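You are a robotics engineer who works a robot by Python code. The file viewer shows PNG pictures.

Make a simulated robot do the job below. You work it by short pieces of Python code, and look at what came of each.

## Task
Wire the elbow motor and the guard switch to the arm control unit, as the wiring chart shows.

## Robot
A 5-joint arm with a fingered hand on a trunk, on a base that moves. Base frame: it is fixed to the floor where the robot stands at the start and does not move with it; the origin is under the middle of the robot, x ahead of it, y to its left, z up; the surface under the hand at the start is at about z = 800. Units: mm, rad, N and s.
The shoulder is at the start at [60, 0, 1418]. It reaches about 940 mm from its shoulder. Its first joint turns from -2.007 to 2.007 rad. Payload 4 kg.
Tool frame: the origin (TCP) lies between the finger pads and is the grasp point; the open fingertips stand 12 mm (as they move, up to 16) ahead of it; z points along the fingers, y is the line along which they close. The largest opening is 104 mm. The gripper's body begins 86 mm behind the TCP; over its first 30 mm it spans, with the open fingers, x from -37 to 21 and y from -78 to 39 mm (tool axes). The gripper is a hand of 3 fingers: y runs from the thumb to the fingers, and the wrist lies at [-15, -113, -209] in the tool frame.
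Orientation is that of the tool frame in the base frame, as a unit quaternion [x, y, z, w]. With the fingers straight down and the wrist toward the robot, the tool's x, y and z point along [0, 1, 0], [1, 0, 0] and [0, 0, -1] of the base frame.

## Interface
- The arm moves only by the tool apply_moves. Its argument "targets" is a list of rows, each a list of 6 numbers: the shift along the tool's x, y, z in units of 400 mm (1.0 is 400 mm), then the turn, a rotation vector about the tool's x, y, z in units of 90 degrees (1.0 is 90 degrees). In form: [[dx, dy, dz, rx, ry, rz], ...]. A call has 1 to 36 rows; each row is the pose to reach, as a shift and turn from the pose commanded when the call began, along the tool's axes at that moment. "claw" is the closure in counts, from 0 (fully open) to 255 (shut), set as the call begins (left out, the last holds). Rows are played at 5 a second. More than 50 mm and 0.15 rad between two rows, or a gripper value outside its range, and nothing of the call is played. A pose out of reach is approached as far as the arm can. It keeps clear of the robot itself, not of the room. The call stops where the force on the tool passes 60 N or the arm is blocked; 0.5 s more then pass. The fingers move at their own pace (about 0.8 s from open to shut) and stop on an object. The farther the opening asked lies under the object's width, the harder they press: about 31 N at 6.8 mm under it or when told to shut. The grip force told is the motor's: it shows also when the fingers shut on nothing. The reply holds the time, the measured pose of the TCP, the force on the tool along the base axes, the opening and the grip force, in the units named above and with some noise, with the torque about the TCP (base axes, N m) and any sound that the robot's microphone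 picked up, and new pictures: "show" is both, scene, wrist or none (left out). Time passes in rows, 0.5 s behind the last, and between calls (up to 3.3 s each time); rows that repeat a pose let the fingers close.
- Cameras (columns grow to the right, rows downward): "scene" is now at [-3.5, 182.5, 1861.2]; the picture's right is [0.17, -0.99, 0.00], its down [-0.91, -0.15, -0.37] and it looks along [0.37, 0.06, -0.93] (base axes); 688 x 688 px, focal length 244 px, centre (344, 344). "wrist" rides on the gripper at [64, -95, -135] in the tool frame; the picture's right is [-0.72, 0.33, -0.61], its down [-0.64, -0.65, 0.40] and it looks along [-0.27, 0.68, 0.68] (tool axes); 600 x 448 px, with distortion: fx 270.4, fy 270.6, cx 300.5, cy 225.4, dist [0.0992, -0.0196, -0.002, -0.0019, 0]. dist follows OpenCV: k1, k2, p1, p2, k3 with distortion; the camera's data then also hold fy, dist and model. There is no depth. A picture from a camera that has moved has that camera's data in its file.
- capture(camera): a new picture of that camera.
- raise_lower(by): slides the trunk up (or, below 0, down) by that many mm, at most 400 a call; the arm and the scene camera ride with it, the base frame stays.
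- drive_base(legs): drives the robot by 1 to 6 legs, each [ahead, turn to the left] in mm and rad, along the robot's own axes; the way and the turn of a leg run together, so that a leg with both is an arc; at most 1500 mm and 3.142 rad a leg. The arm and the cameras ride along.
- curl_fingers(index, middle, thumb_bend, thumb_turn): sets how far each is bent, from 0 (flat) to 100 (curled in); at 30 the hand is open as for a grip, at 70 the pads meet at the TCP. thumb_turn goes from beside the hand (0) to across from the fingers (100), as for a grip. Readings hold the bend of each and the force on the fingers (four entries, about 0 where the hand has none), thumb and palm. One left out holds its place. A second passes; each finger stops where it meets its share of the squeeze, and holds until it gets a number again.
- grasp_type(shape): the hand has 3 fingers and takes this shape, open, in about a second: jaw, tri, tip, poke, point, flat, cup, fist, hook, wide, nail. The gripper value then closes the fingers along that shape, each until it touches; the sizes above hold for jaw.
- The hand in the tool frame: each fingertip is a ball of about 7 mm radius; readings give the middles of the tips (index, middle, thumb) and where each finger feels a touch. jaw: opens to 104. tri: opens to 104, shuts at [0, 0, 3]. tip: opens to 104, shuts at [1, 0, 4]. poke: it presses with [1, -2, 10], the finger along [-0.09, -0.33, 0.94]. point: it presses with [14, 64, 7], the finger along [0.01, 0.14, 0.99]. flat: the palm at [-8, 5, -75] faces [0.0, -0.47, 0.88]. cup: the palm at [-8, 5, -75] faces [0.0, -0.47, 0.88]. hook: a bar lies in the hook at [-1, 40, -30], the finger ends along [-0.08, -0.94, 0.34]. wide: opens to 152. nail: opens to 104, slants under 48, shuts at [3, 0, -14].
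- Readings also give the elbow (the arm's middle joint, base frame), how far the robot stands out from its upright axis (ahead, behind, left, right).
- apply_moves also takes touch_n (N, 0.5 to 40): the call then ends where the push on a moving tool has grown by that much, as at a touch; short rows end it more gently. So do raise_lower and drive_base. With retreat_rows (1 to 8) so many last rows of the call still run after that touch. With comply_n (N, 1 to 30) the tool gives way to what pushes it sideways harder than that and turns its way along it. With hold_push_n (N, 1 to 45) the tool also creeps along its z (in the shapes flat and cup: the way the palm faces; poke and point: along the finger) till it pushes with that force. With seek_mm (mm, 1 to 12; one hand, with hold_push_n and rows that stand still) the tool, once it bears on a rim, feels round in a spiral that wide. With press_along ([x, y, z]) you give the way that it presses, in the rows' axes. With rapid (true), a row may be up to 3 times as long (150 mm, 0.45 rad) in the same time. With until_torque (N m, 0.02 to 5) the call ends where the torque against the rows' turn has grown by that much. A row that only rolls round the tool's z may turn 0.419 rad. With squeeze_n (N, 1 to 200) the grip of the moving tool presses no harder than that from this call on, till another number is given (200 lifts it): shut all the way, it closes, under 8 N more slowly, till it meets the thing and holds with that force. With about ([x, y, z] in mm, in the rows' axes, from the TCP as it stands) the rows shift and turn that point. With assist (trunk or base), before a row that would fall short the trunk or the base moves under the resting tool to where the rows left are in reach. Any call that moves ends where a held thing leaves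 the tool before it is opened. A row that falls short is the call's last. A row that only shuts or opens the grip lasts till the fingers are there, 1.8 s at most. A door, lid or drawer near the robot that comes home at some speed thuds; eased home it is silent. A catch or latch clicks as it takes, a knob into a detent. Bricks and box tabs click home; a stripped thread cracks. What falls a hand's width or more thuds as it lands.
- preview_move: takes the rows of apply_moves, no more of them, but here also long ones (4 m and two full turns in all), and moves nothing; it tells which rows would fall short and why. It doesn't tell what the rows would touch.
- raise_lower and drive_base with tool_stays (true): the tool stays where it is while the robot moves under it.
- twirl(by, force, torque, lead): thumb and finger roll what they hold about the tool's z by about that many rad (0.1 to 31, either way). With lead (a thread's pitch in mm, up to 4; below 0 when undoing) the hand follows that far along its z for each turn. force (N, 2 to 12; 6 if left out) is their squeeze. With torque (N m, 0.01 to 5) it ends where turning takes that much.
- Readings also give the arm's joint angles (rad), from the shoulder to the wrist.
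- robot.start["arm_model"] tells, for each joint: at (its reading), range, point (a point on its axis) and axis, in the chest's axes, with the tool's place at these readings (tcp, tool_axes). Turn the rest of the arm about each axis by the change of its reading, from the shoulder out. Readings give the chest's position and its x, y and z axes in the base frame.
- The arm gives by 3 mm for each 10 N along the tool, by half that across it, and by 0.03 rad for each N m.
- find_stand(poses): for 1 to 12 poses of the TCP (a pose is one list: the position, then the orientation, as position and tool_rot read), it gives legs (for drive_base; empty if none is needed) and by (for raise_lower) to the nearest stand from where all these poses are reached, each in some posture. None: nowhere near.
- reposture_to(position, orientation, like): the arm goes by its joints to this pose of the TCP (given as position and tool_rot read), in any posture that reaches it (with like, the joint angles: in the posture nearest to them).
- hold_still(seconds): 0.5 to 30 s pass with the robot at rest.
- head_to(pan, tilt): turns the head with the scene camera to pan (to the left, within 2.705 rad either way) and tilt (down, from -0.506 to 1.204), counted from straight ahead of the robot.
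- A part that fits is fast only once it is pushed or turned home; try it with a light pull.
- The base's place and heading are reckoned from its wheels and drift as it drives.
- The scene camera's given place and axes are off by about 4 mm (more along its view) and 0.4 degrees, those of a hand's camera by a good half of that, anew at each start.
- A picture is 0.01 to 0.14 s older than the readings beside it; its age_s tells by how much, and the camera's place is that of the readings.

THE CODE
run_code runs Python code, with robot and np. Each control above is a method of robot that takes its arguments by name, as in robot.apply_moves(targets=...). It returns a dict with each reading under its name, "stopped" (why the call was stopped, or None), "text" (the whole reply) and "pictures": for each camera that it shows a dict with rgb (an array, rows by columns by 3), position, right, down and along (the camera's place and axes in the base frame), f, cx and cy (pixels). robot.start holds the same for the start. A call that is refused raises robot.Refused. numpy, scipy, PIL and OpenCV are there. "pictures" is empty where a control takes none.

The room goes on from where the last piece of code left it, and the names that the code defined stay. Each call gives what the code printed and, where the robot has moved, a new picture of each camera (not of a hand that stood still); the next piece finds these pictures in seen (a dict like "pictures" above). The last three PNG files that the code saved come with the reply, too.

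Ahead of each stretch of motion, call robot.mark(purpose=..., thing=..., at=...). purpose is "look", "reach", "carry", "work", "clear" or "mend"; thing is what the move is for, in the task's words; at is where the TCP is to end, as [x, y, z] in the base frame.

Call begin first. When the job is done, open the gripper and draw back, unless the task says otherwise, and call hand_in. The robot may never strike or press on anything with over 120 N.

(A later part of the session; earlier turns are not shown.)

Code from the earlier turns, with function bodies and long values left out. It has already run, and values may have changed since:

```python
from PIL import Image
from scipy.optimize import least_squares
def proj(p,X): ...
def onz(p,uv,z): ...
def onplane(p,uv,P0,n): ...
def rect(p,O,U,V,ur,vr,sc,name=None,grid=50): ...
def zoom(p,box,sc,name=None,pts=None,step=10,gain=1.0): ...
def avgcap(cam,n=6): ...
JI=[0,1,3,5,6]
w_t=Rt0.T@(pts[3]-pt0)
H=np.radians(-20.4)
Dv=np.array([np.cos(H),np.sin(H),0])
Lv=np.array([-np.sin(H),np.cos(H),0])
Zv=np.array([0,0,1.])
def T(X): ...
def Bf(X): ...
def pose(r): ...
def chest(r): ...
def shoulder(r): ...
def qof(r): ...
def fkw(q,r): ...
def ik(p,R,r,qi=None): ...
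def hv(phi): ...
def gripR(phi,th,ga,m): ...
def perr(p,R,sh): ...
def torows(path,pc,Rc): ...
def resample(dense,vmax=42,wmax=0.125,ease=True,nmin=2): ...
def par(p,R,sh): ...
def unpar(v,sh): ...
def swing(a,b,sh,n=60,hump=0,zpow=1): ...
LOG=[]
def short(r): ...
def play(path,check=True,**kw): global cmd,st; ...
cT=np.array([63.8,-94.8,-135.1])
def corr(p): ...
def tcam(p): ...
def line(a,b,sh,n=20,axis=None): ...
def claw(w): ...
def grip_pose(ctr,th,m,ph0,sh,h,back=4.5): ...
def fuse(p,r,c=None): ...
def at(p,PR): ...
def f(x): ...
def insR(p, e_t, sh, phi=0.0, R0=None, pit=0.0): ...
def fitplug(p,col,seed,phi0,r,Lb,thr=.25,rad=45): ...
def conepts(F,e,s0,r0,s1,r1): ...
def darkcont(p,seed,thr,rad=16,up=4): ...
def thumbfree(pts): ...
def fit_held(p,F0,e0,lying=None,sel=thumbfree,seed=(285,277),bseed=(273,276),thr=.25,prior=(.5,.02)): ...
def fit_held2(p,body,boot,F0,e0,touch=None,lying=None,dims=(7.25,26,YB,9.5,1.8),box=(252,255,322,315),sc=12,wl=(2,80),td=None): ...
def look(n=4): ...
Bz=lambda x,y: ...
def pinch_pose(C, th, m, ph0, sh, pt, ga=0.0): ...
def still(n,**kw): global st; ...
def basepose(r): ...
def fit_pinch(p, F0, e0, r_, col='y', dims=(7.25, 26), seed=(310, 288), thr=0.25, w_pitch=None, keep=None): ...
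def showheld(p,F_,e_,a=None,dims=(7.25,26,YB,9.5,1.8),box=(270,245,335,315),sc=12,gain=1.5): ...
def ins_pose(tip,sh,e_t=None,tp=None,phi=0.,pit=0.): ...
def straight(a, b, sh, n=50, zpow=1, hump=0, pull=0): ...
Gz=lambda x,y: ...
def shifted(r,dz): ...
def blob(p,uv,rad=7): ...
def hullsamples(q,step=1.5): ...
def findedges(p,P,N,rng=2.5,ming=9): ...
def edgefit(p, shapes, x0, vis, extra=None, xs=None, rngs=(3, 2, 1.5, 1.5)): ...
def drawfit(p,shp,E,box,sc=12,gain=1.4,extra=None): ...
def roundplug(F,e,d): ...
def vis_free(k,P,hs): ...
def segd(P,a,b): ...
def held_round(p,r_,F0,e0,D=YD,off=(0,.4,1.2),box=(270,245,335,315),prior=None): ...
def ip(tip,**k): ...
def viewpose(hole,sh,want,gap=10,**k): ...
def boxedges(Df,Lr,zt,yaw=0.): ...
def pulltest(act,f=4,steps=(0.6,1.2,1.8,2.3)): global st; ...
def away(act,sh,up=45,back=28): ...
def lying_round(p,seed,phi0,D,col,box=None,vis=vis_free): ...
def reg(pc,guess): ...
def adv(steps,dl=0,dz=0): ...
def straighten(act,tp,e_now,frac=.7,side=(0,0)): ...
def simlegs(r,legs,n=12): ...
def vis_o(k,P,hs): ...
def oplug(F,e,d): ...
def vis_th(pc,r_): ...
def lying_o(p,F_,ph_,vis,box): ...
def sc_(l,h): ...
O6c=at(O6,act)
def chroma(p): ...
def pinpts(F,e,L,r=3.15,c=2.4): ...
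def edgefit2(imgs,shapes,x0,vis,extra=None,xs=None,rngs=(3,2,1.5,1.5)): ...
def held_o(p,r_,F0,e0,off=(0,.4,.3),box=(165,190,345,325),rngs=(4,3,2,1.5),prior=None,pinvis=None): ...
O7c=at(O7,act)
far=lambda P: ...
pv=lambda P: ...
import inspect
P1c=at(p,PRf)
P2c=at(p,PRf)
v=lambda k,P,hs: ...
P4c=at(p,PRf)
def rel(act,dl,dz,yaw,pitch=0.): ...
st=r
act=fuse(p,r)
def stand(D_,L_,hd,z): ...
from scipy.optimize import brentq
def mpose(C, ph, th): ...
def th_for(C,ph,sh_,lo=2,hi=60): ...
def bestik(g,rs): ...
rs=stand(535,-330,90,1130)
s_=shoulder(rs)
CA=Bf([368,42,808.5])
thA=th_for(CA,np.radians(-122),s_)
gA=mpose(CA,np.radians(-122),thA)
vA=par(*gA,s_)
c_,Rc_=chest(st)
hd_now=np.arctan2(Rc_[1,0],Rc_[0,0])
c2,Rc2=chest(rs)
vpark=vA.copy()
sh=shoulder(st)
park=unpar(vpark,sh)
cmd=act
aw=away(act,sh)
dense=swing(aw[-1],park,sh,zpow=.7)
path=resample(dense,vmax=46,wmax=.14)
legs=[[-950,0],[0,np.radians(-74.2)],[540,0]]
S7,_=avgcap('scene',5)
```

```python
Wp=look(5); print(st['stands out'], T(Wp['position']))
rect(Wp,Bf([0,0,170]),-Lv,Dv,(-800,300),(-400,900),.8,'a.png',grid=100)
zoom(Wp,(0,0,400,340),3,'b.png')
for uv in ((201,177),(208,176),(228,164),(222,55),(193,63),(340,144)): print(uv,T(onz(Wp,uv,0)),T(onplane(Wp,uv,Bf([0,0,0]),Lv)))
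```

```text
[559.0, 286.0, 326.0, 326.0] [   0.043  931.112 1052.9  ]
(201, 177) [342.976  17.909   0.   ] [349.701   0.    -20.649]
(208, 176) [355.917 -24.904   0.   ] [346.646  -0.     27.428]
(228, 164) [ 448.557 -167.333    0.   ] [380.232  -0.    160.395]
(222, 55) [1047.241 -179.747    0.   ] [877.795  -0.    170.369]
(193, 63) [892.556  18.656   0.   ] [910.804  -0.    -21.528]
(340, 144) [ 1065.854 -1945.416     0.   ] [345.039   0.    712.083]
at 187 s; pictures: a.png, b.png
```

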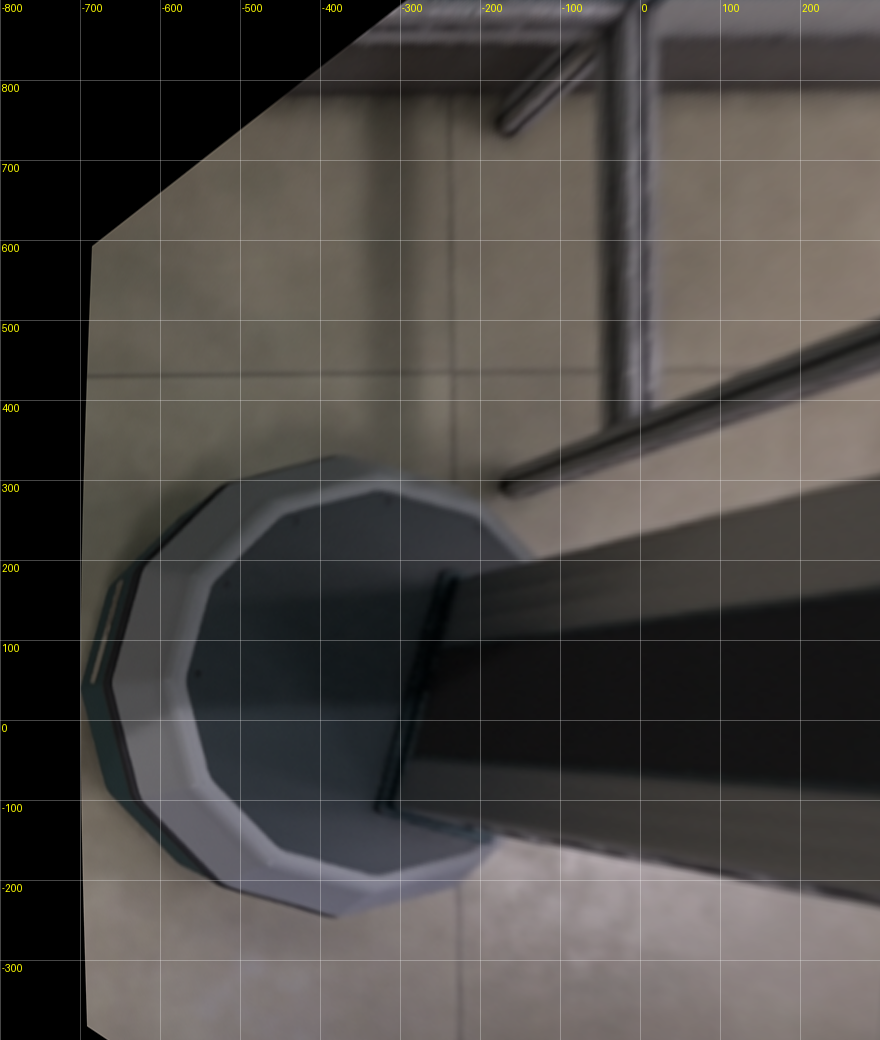

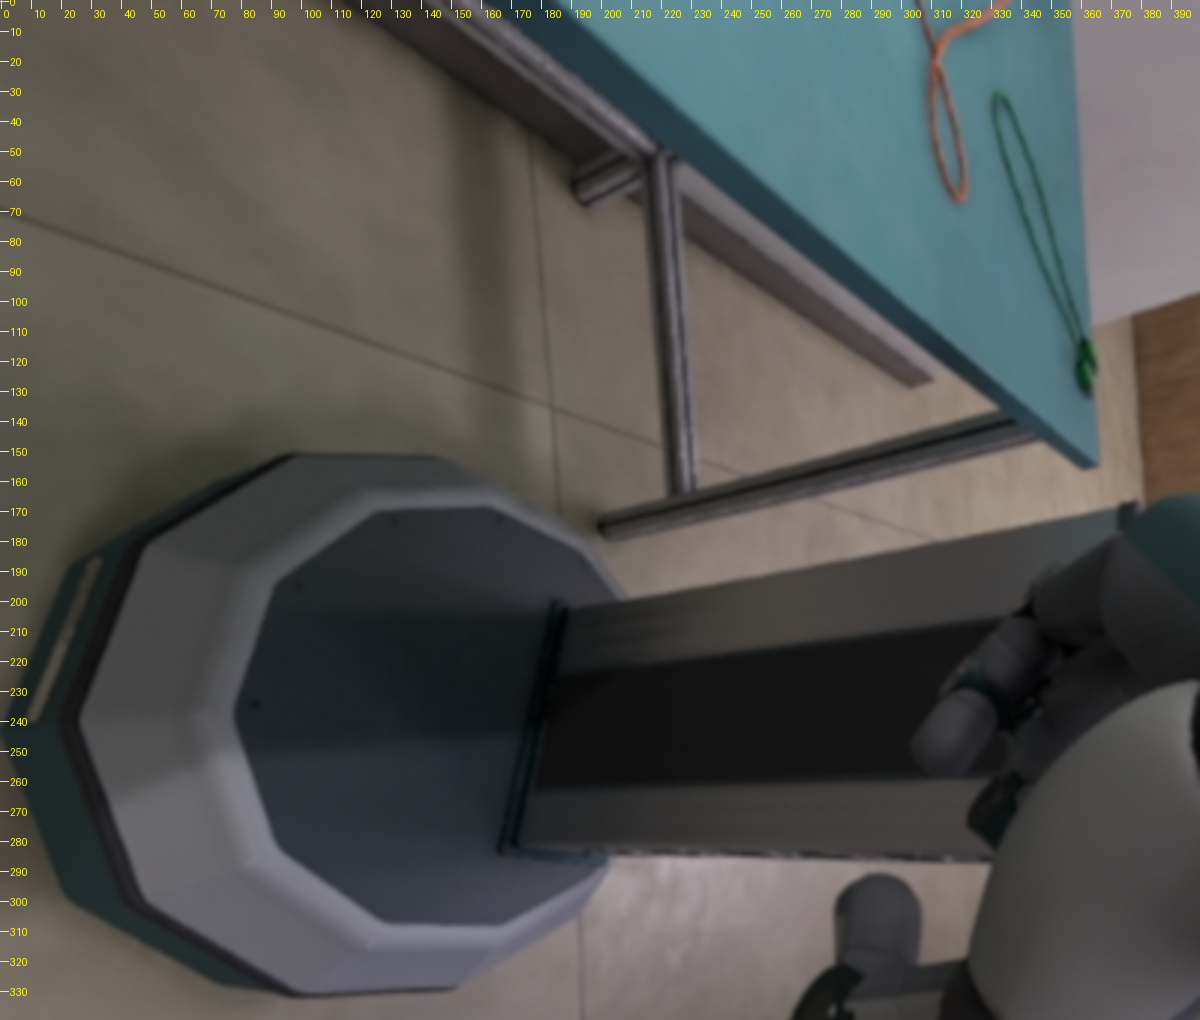

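```python
hd0=basepose(st)[1]
legs=[[-300,0],[-390*np.radians(180-hd0),np.radians(180-hd0)],[-190,0]]
tr=simlegs(st,legs,3)
for q_ in tr: print(basepose(q_))
dest=tr[-1]; at_=fkw(qof(st),dest)[0]
robot.mark(purpose='reach',thing='green lead',at=list(map(float,at_)))
r=robot.drive_base(legs=legs); st=r; LOG.append(r); short(r); print(basepose(r))
S8,_=avgcap('scene',5)
rect(S8,Bf([0,0,800]),-Lv,Dv,(-900,150),(200,1000),1,'a.png',grid=100)
```

```text
(array([  17.134,  287.173, 1230.4  ]), np.float64(74.21423588503676))
(array([ -10.07 ,  190.944, 1230.4  ]), np.float64(74.21423588503676))
(array([ -37.274,   94.715, 1230.4  ]), np.float64(74.21423588503676))
(array([ -29.667, -141.412, 1230.4  ]), np.float64(109.47615725669117))
(array([ 112.864, -329.824, 1230.4  ]), np.float64(144.7380786283456))
(array([ 338.017, -401.381, 1230.4  ]), np.float64(180.0))
(array([ 401.35 , -401.381, 1230.4  ]), np.float64(180.0))
(array([ 464.684, -401.381, 1230.4  ]), np.float64(180.0))
(array([ 528.017, -401.381, 1230.4  ]), np.float64(180.0))
t 194.7 stop: None | T [ 150.813 -552.695  957.9  ] F(T) [ 0.155  1.018 -0.7  ] tq [ 0.02  -0.025  0.01 ] | w 29.4 gf 0.0 [0.0, 0.0, 0.0, 0.1, 0.0, 0.0] q [-0.483  0.812  1.782  1.314  2.459] zc 1232.0
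    fingertips: [[2.2, 22.0, -13.8], [-9.2, -3.9, -47.6], [2.2, -22.9, -14.5]] / cut short: leg 2
(array([ 515.418, -377.517, 1232.   ]), np.float64(-179.28157586360646))
at 195 s; pictures: scene, wrist, a.png
```

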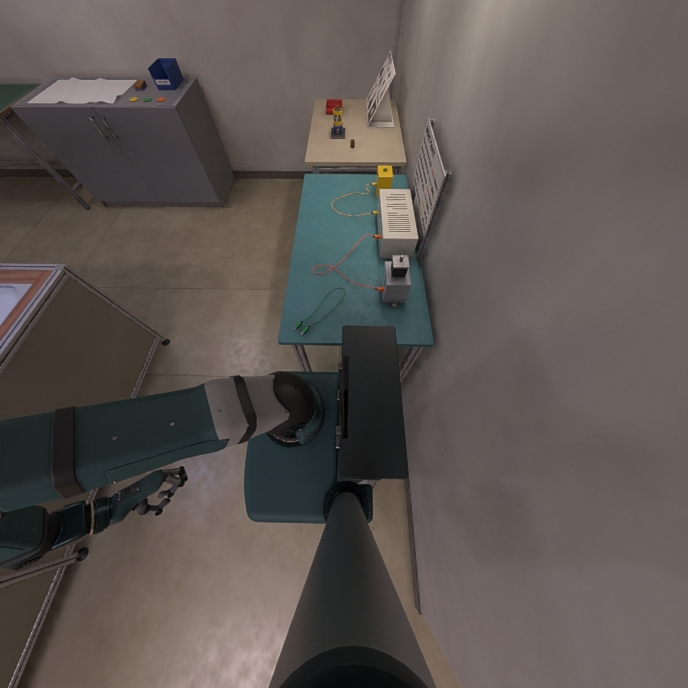

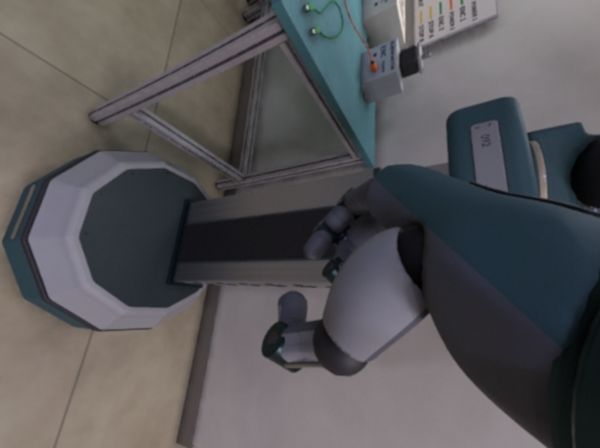

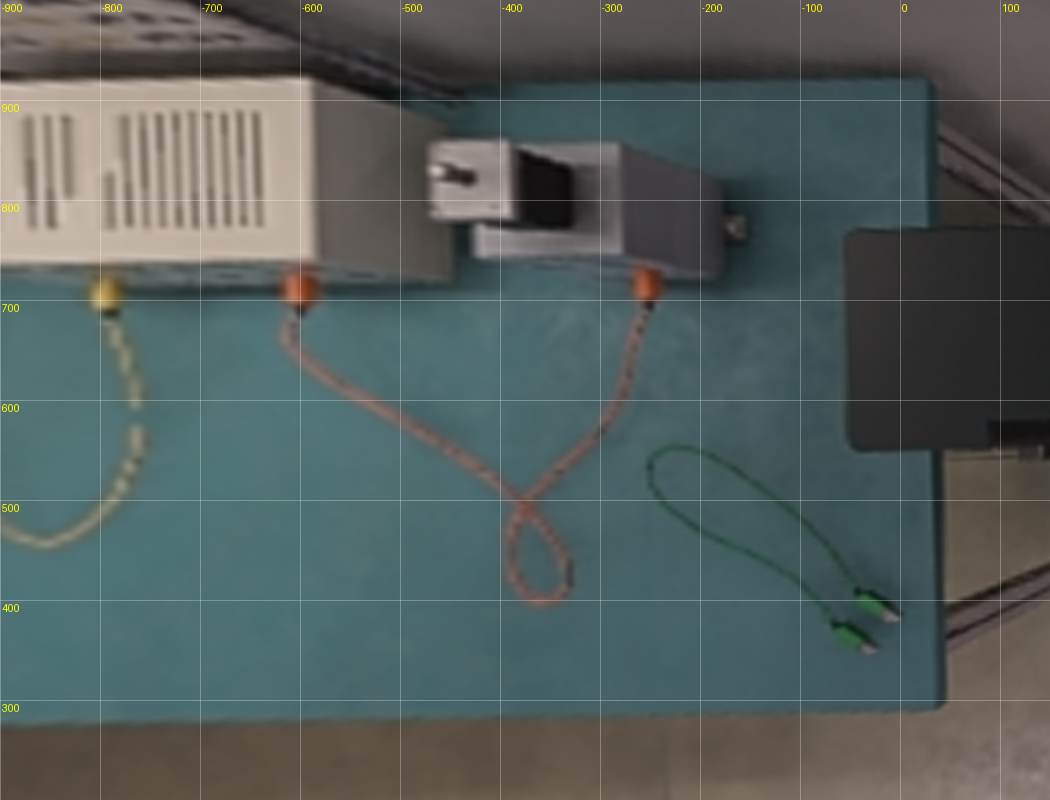

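```python
print(r['text'])
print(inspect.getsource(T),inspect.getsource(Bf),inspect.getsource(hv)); print(H,Dv,Lv)
W8=look(5)
zoom(S8,(270,240,450,360),6,'a.png')
zoom(W8,(250,0,450,180),5,'b.png')
```

```text
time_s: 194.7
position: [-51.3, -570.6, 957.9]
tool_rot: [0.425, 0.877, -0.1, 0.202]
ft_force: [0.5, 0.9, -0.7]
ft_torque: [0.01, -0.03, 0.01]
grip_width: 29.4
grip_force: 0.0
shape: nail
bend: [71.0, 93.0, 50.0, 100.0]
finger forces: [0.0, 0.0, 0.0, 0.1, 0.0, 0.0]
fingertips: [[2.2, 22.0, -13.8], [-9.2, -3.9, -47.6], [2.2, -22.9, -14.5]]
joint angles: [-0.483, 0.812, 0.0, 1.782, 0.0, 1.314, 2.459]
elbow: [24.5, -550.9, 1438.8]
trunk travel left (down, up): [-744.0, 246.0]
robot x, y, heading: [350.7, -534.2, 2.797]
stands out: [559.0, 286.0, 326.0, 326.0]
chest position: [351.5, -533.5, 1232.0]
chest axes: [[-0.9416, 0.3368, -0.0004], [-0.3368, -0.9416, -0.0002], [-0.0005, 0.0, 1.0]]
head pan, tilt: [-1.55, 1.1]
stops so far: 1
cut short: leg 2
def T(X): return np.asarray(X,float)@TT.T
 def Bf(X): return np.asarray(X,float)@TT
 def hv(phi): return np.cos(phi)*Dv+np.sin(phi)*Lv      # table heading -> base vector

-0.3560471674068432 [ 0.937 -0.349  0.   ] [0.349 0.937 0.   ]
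at 195 s; pictures: a.png, b.png
```

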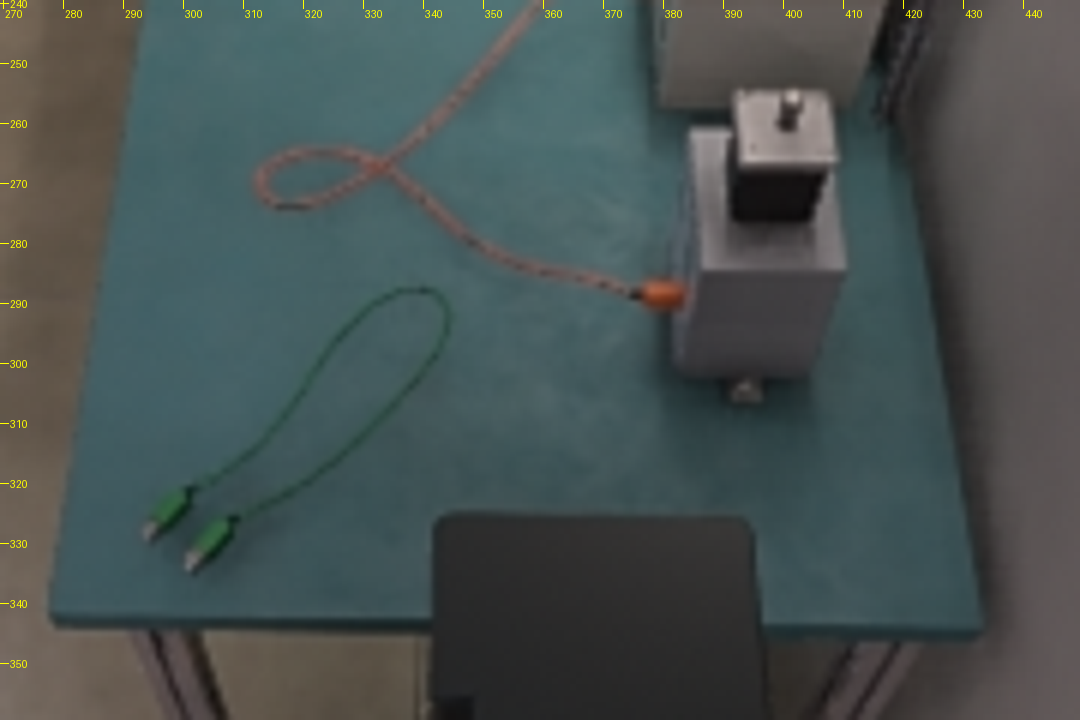

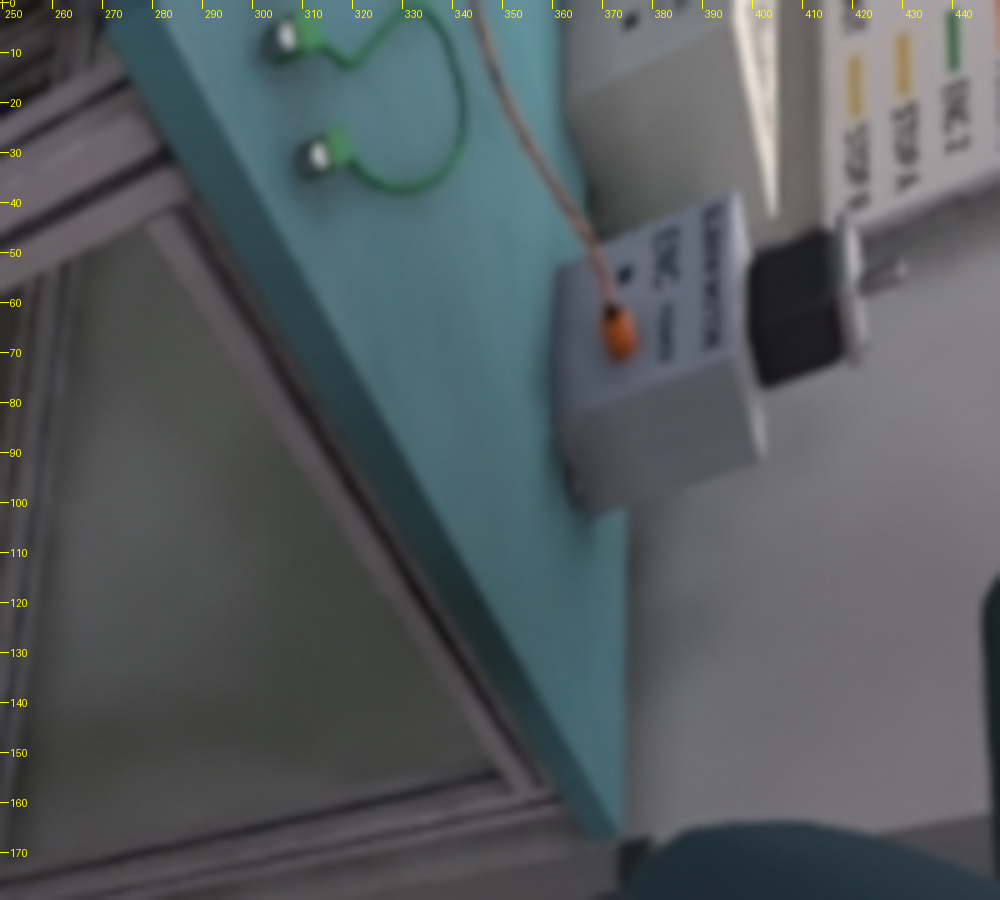

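```python
W8c=at(W8,fuse(W8,st))
for nm,uv in (('motENC',(374.3,54.6)),('ENC2',(375.6,3.8))):
    b=blob(W8c,np.array(uv),4); print(nm,b,T(onplane(W8c,b,Bf([727.5,0,0]),Dv)))
for uv in ((277.7,341.8),(433.3,344.2),(304,175)): print('corner',T(onz(S8,uv,800)))
for uv in ((294.3,328),(300.5,321.3),(301.3,333),(307.8,326.3)): print('plug',T(onz(S8,uv,806)))
for uv in ((89,116),(97,126),(214,183),(222,191)): print('foot',T(onz(W8c,uv,0)))
rect(W8c,Bf([0,0,150]),-Lv,Dv,(-200,700),(100,1000),1,'a.png',grid=50)
```

```text
motENC [374.418  54.578] [727.5   286.116 843.797]
ENC2 [375.649   3.803] [727.5   508.159 842.586]
corner [291.495 -35.444 800.   ]
corner [920.96  -25.276 800.   ]
corner [ 272.067 1136.875  800.   ]
plug [352.159  28.049 806.   ]
plug [374.13   61.551 806.   ]
plug [383.861   5.272 806.   ]
plug [407.304  38.123 806.   ]
foot [323.475   0.953   0.   ]
foot [350.681 -17.73    0.   ]
foot [854.155  15.185   0.   ]
foot [912.753  -2.727   0.   ]
at 195 s; pictures: a.png
```

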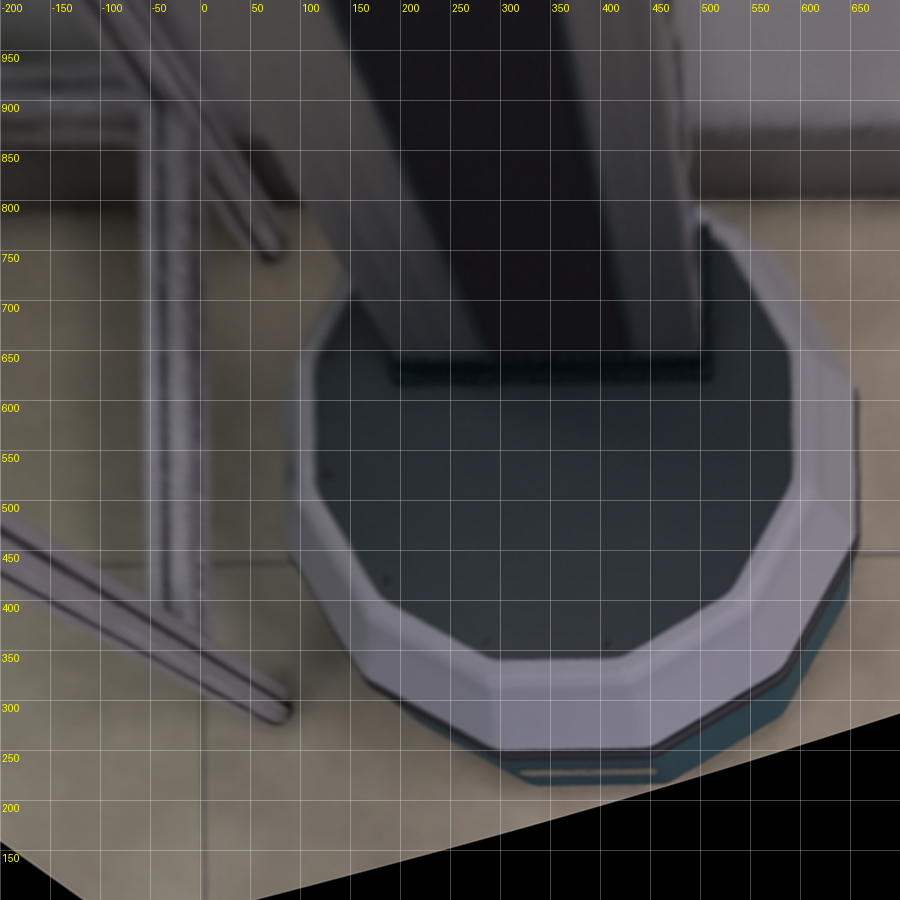

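```python
hd1=basepose(st)[1]%360
for hdn,fw in ((75,52),(80,52),(85,50)):
    legs=[[0,np.radians(hdn-hd1)],[fw,0]]; rs=shifted(simlegs(st,legs)[-1],-102); s_=shoulder(rs); print(hdn,basepose(rs)[0],T(s_))
    for nm,C,ph in (('A',[365,46,808.5],-123.3),('B',[397,23,808.5],-125),('mot',[712,275,850],1),('enc2',[708.5,490,850],1)):
        th=th_for(Bf(C),np.radians(ph),s_); g=mpose(Bf(C),np.radians(ph),th)
        print('  ',nm,'th %.1f'%np.degrees(th),'reach %.0f'%np.linalg.norm(g[0]+g[1]@w_t-s_),end=';')
    print()
```

```text
75 [ 528.876 -327.289 1130.   ] [ 544.406 -269.333 1130.   ]
   A th 22.9 reach 508;   B th 24.3 reach 477;   mot th 14.7 reach 461;   enc2 th 10.7 reach 669;
80 [ 524.448 -326.307 1130.   ] [ 534.866 -267.218 1130.   ]
   A th 24.3 reach 505;   B th 26.1 reach 474;   mot th 15.5 reach 461;   enc2 th 11.2 reach 668;
85 [ 519.776 -327.707 1130.   ] [ 525.005 -267.935 1130.   ]
   A th 26.1 reach 504;   B th 28.3 reach 476;   mot th 16.3 reach 464;   enc2 th 11.8 reach 671;
at 195 s; pictures: none, as the robot has not moved
```

```python
legs=[[0,np.radians(80-hd1)],[50,0]]; dest=simlegs(st,legs)[-1]
robot.mark(purpose='reach',thing='green lead',at=list(map(float,fkw(qof(st),dest)[0])))
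r=robot.drive_base(legs=legs); st=r; LOG.append(r); short(r); print(basepose(r))
robot.mark(purpose='look',thing='green lead and ENC sockets',at=list(map(float,pose(r)[0])))
r=robot.head_to(pan=0.1,tilt=1.0); st=r; LOG.append(r)
sh=shoulder(r); print(T(sh))
W9=look(6); W9c=at(W9,fuse(W9,r)); S9,_=avgcap('scene',5)
```

```text
t 200.2 stop: None | T [423.431  68.065 958.3  ] F(T) [-0.525  0.552 -0.3  ] tq [-0.029  0.021  0.01 ] | w 29.4 gf 0.1 [0.0, 0.1, 0.1, 0.1, 0.1, 0.1] q [-0.483  0.812  1.784  1.314  2.459] zc 1231.8
    fingertips: [[2.2, 22.0, -13.8], [-9.2, -3.9, -47.6], [2.2, -22.9, -14.5]]
(array([ 525.919, -324.853, 1231.8  ]), np.float64(79.33110559574716))
[ 536.195 -265.439 1230.599]
at 202 s; pictures: scene, wrist
```

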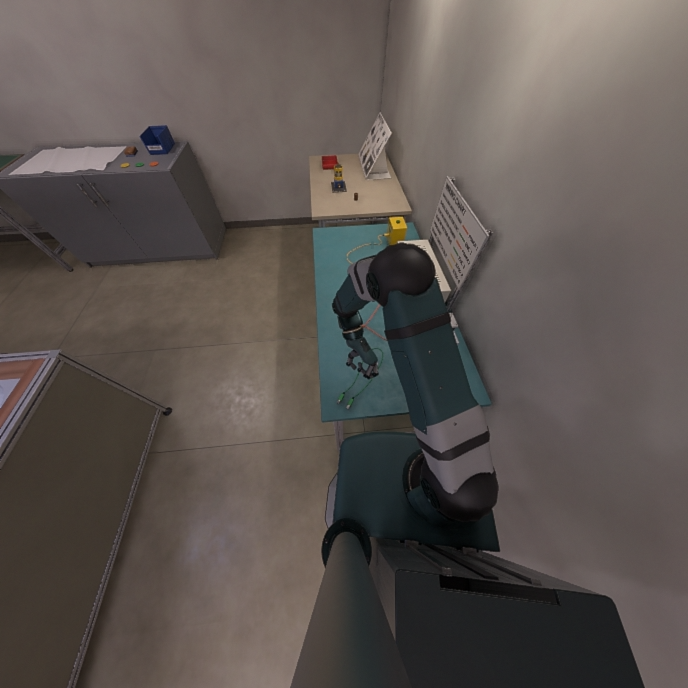

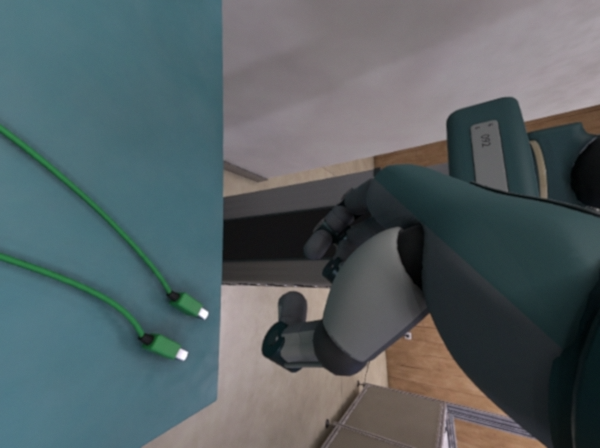

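```python
zoom(W9,(125,275,225,375),10,'a.png')
rect(W9c,Bf([0,0,806]),-Lv,Dv,(-110,40),(310,460),6,'b.png',grid=10)
print(T(W9c['position']))
for uv in ((222,10),(222,150),(217,398),(143,447)): print(T(onz(W9c,uv,800)))
```

```text
[ 434.991  216.537 1052.67 ]
[767.117 -23.966 800.   ]
[579.014 -23.997 800.   ]
[286.934 -29.021 800.   ]
[283.138  51.212 800.   ]
at 202 s; pictures: a.png, b.png
```

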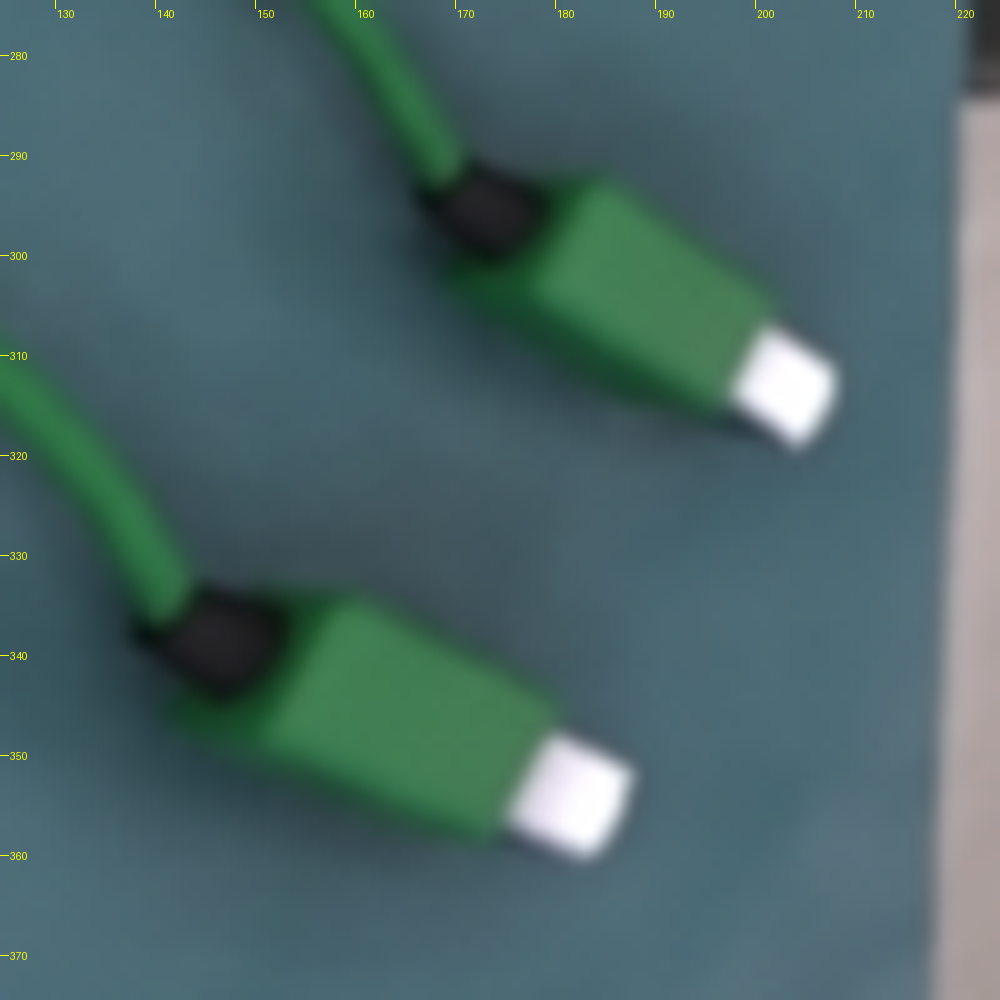

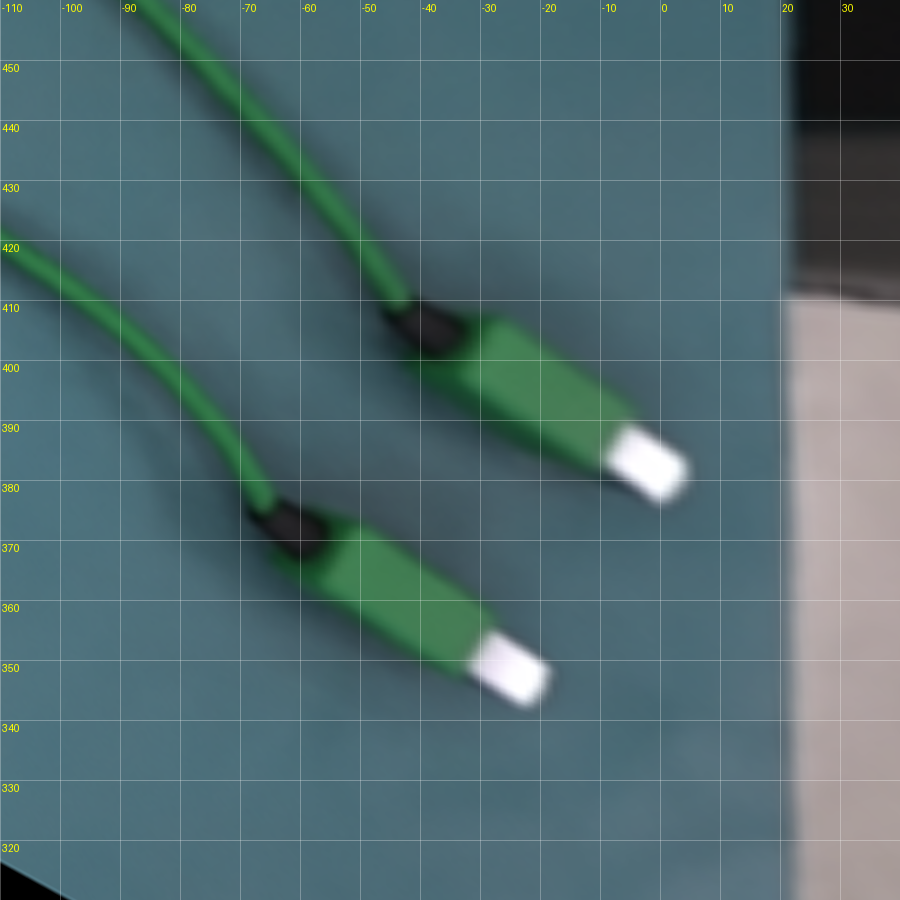

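```python
ims=[]
for pc in (P1c,P2c):
    for Lc in (487,542.2,607):
        ims.append(rect(pc,Bf([725.5,Lc,850]),-Lv,Zv,(-15,15),(-15,15),12,None,grid=5))
I=Image.new('RGB',(1080,720))
for i,im in enumerate(ims): I.paste(im,(360*(i%3),360*(i//3)))
I.save('a.png')
ims=[]
for pc,Dd,Lc in ((P4c,725.2,487),(P2c,727.5,271.8),(O7c,727.5,271.8),(O6c,727.5,271.8)):
    ims.append(rect(pc,Bf([Dd,Lc,850]),-Lv,Zv,(-15,15),(-15,15),12,None,grid=5))
I=Image.new('RGB',(1440,360))
for i,im in enumerate(ims): I.paste(im,(360*i,0))
I.save('b.png')
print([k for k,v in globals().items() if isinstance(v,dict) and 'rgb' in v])
```

```text
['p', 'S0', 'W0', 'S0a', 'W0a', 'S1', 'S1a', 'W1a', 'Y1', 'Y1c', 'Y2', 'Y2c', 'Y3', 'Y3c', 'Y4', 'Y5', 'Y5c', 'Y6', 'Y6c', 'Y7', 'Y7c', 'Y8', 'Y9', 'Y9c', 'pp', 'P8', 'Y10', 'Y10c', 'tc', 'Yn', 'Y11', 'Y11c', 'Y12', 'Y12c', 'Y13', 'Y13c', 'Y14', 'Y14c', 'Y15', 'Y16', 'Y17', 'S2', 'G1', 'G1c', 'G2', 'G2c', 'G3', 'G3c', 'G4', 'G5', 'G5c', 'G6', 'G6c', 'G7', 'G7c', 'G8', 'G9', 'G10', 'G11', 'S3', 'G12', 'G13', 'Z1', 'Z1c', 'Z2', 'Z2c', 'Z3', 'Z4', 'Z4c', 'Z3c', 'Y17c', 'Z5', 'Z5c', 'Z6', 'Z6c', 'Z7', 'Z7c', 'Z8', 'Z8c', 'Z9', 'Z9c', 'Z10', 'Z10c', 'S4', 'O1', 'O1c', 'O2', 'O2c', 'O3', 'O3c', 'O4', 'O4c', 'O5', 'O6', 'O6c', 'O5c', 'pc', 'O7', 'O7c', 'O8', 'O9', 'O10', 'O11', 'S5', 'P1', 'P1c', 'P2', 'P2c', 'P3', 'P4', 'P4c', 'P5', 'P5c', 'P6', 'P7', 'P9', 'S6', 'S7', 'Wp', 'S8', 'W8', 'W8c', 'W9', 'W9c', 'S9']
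at 202 s; pictures: a.png, b.png
```

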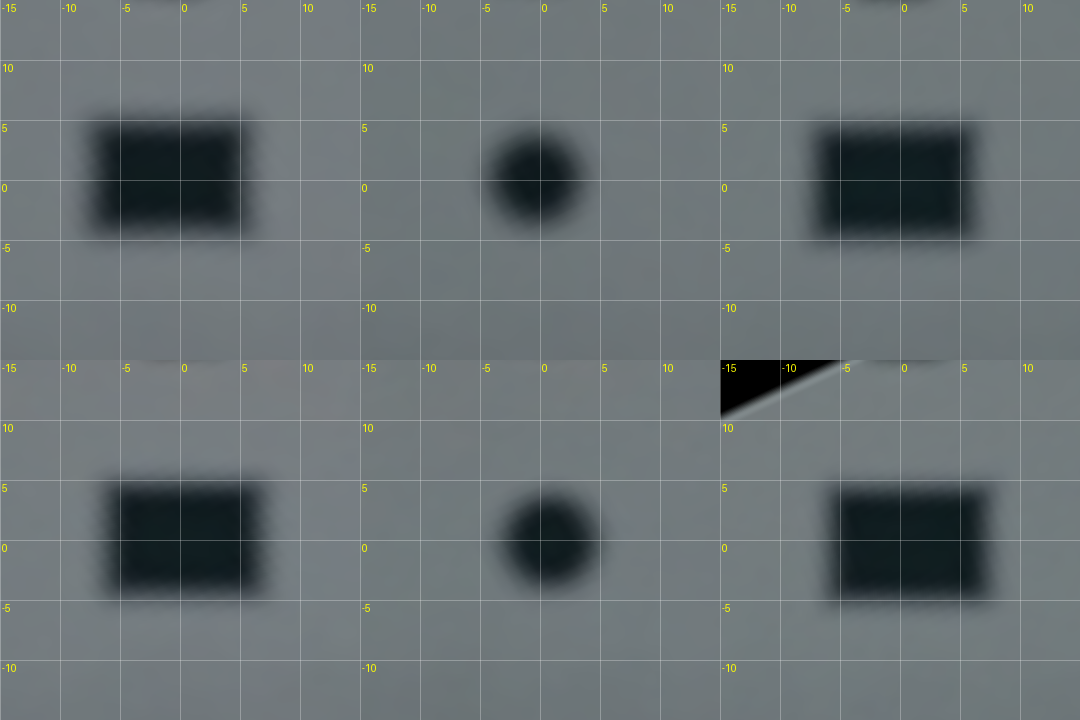

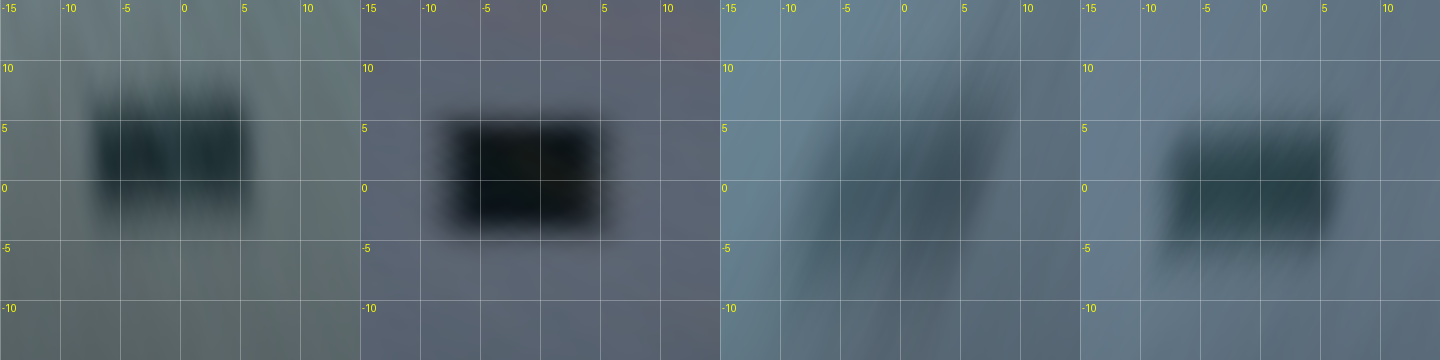

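```python
def bx(c,ph,s,t,z): e=hv(ph); return Bf([c[0],c[1],800])+e*s+np.cross(Zv,e)*t+Zv*z
obsA=[((-1,-1,1),(150.5,348.3)),((-1,1,1),(159.5,334)),((1,1,1),(180.5,345)),((1,-1,1),(174,359)),((-1,-1,0),(141,346))]
obsB=[((-1,-1,1),(177.5,303.5)),((-1,1,1),(184.5,292)),((1,1,1),(203,304.5)),((1,-1,1),(197,316)),((-1,-1,0),(168.5,303)),((1,-1,0),(187,314.5))]
def f(x):
    o=[]
    for c,ph,ob in ((x[0:2],x[2],obsA),(x[3:5],x[5],obsB)):
        for (a,b,h),uv in ob: o+=list(proj(W9c,bx(c,ph,a*x[6]/2,b*x[7]/2,h*x[8]))[0]-uv)
    return o
o=least_squares(f,[362,46,-2.15,394,22,-2.15,27,13,13]); print(o.x,np.degrees(o.x[[2,5]]),np.round(o.fun,1))
xg=o.x
for uv in ((187.8,352),(183.5,360.5),(208.3,312.5),(204.3,319.5)):
    print([T(onz(W9c,uv,z))[:2] for z in (810,813)])
```

```text
[362.393  47.355  -2.171 395.796  24.795  -2.164  27.079  11.902  13.94 ] [-124.384 -123.962] [ 0.2 -0.1 -0.  -0.1  0.5  0.1 -0.4 -0.2 -0.2  0.3  0.2  0.   0.1  0.1 -0.3  0.1 -0.2 -0.3 -0.3 -0.1  0.5  0.3]
[array([349.933,  21.631]), array([350.984,  24.041])]
[array([343.567,  25.826]), array([344.698,  28.184])]
[array([383.075,  -1.129]), array([383.716,   1.562])]
[array([376.799,   3.746]), array([377.519,   6.376])]
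at 202 s; pictures: none, as the robot has not moved
```

```python
robot.mark(purpose='reach',thing='green lead',at=list(map(float,pose(st)[0]-Zv*100)))
r=robot.raise_lower(by=-100); st=r; LOG.append(r); short(r); print(basepose(r))
sh=shoulder(r); W10=look(6); act=fuse(W10,r); W10c=at(W10,act); print(T(W10c['position']))
uv=proj(W10c,Bf([378,36,807]))[0]; print(uv); u,v=map(int,uv)
zoom(W10,(u-65,v-60,u+65,v+60),8,'a.png',gain=1.2)
```

```text
t 204.1 stop: None | T [422.984  67.259 860.   ] F(T) [0.503 0.081 0.   ] tq [0.015 0.016 0.03 ] | w 29.4 gf 0.0 [0.1, 0.1, 0.0, 0.0, 0.1, 0.1] q [-0.483  0.81   1.784  1.316  2.459] zc 1130.8
    fingertips: [[2.2, 22.0, -13.8], [-9.2, -3.9, -47.6], [2.2, -22.9, -14.5]]
(array([ 526.798, -324.633, 1130.8  ]), np.float64(79.35665351479409))
[435.198 217.309 953.821]
[256.052 335.721]
at 204 s; pictures: scene, wrist, a.png
```

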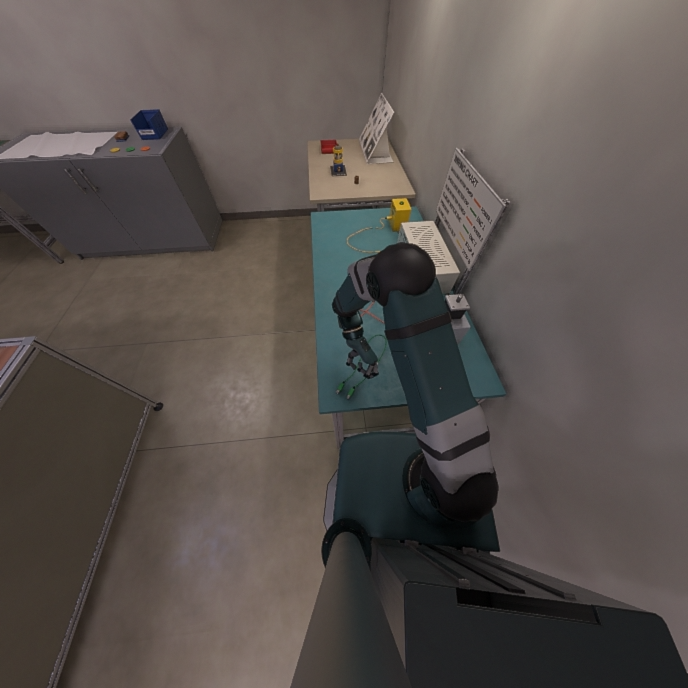

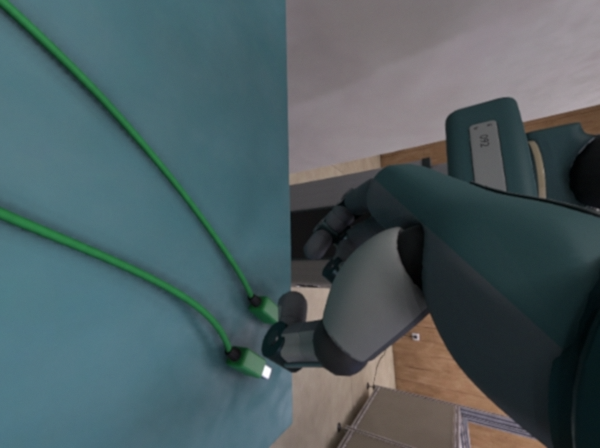

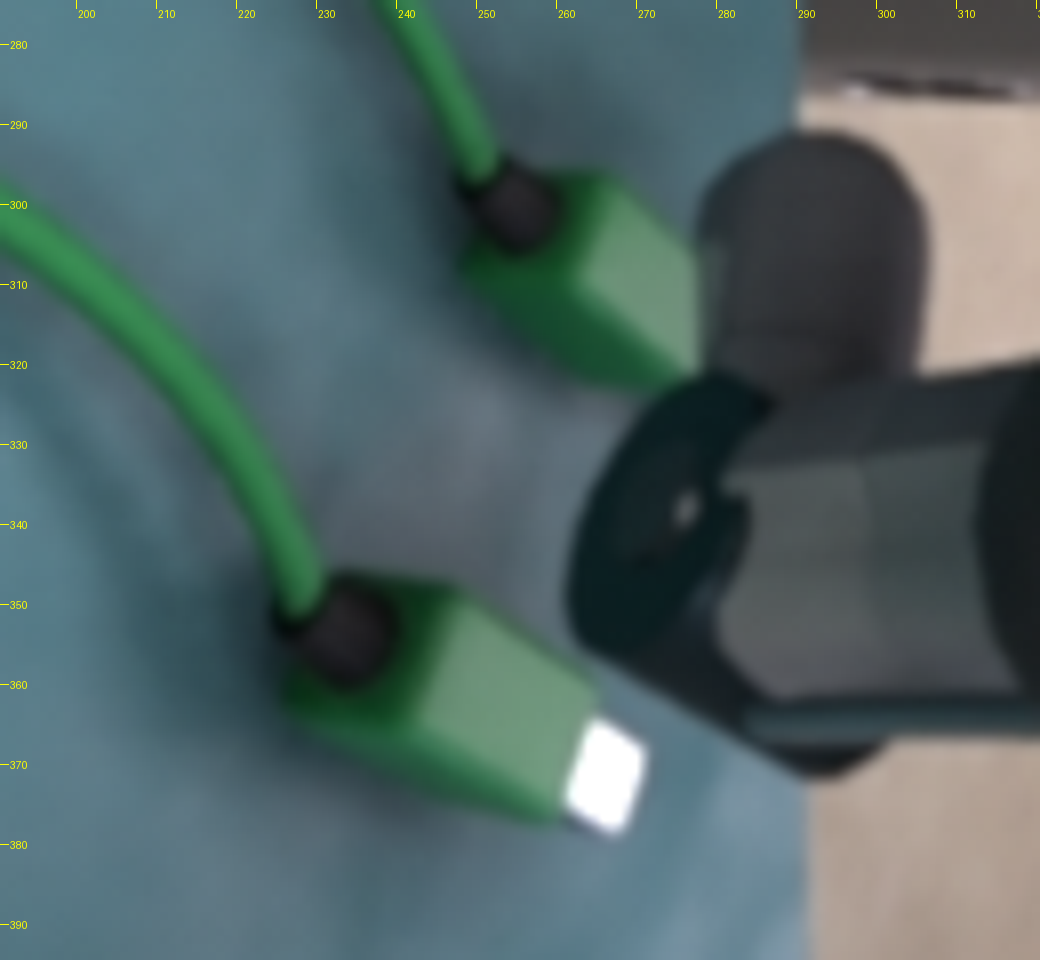

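```python
obsA2=[((-1,-1,1),(241.3,364)),((-1,1,1),(248.3,348)),((1,1,1),(265.5,360.5)),((1,-1,1),(260.5,377)),((-1,-1,0),(225,362.5))]
obsB2=[((-1,-1,1),(262,309.3)),((-1,1,1),(266.5,295.5)),((-1,-1,0),(247.5,308.5)),((1,-1,0),(263,323))]
tg1=[(1,(187.8,352)),(-1,(183.5,360.5))]; tg2=[(1,(271.3,368.3)),(-1,(267.8,379))]
def f(x):
    o=[]; off=x[9:12]
    for pc,oa,ob,d in ((W9c,obsA,obsB,0*off),(W10c,obsA2,obsB2,off)):
        for c,ph,ob_ in ((x[0:2],x[2],oa),(x[3:5],x[5],ob)):
            for (a,b,h),uv in ob_: o+=list(proj(pc,d+bx(c,ph,a*x[6]/2,b*x[7]/2,h*x[8]))[0]-uv)
    for pc,tg_,d in ((W9c,tg1,0*off),(W10c,tg2,off)):
        for b,uv in tg_: o+=list(proj(pc,d+bx(x[0:2],x[2],x[6]/2+x[12],b*x[13]/2,x[14]))[0]-uv)
    return o+list(off/3)
o=least_squares(f,np.r_[xg,0,0,0,11,7.5,11]); print(o.x,np.degrees(o.x[[2,5]]),np.round(o.fun,1)); print(np.sqrt(np.diag(np.linalg.inv(o.jac.T@o.jac)))*.35)
xg2=o.x
```

```text
[362.536  47.677  -2.174 395.873  25.346  -2.174  26.755  11.665  14.669  -0.078  -0.872  -0.188  12.484   7.592  13.279] [-124.562 -124.561] [ 0.7 -0.2  0.2  0.1  0.5  0.3 -0.3 -0.3 -0.3  0.1  0.5 -0.1  0.3  0.2 -0.4  0.3 -0.3 -0.3 -0.6 -0.3 -0.1  0.2 -0.5  1.1 -0.7 -0.6  0.4 -0.1 -0.2  0.2  0.3
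 -0.6 -0.3  0.2  0.4  0.5 -0.1 -0.1  0.8 -0.5  0.   0.1 -0.1  0.1 -0.  -0.   0.1 -0.1 -0.  -0.3 -0.1]
[0.13  0.18  0.005 0.129 0.178 0.007 0.199 0.131 0.202 0.415 0.483 0.499 0.798 0.256 0.7  ]
at 204 s; pictures: none, as the robot has not moved
```

```python
GL,GW,GH,TL,TW,TH=26.8,14.7,11.7,12.5,11.7,7.7
cA=Bf([362.6,47.2,800]); phA=np.radians(-124.5); cB=Bf([395.8,24.9,800]); phB=np.radians(-124.5)
def tp_pose(X,tp,ph,sh,th=None):
    # mirror grip with the tool point tp at X; the lean follows from the reach
    def g(t): R=gripR(ph,t,0,1); return X-R@tp,R
    t=brentq(lambda t:perr(*g(t),sh),np.radians(2),np.radians(60)); return g(t),t
idx=np.array([2.2,22.2,-14.]); eA=hv(phA); yA=np.cross(Zv,eA)
X0=cA-eA*1+yA*(GH/2+7+4)+Zv*10.0
g0,th=tp_pose(X0,idx,phA,sh); print(np.degrees(th),T(g0[0]))
gup,_=tp_pose(X0+Zv*26+yA*1,idx,phA,sh); gm,_=tp_pose(X0+Zv*12,idx,phA,sh)
cmd=act
path=resample(straight(cmd,gup,sh,zpow=1.5),vmax=24,ease=False)+[gm,tp_pose(X0+Zv*4,idx,phA,sh)[0],g0]
for p_,R_ in path: print(T(p_+R_@idx),T(p_+R_@[2.2,-22.9,-14.5]))
print(robot.preview_move(targets=torows(path,*cmd))['text'])
```

```text
21.625123948340022 [354.677  45.117 797.796]
[427.208  52.661 866.742] [392.946  81.99  867.216]
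[409.914  47.507 858.141] [374.605  75.567 858.594]
[393.527  42.61  847.688] [357.288  69.458 848.139]
[377.878  37.916 836.   ] [340.812  63.61  836.464]
[377.053  38.48  822.   ] [339.989  64.177 822.465]
[377.053  38.48  814.   ] [339.989  64.177 814.465]
[377.053  38.48  810.   ] [339.989  64.177 810.465]
every row is in reach
fingertips at the last pose, as now bent (base frame): [[366.0, -95.0, 809.0], [353.0, -73.0, 845.0], [341.0, -59.0, 810.0]]
at 204 s; pictures: scene, wrist
```

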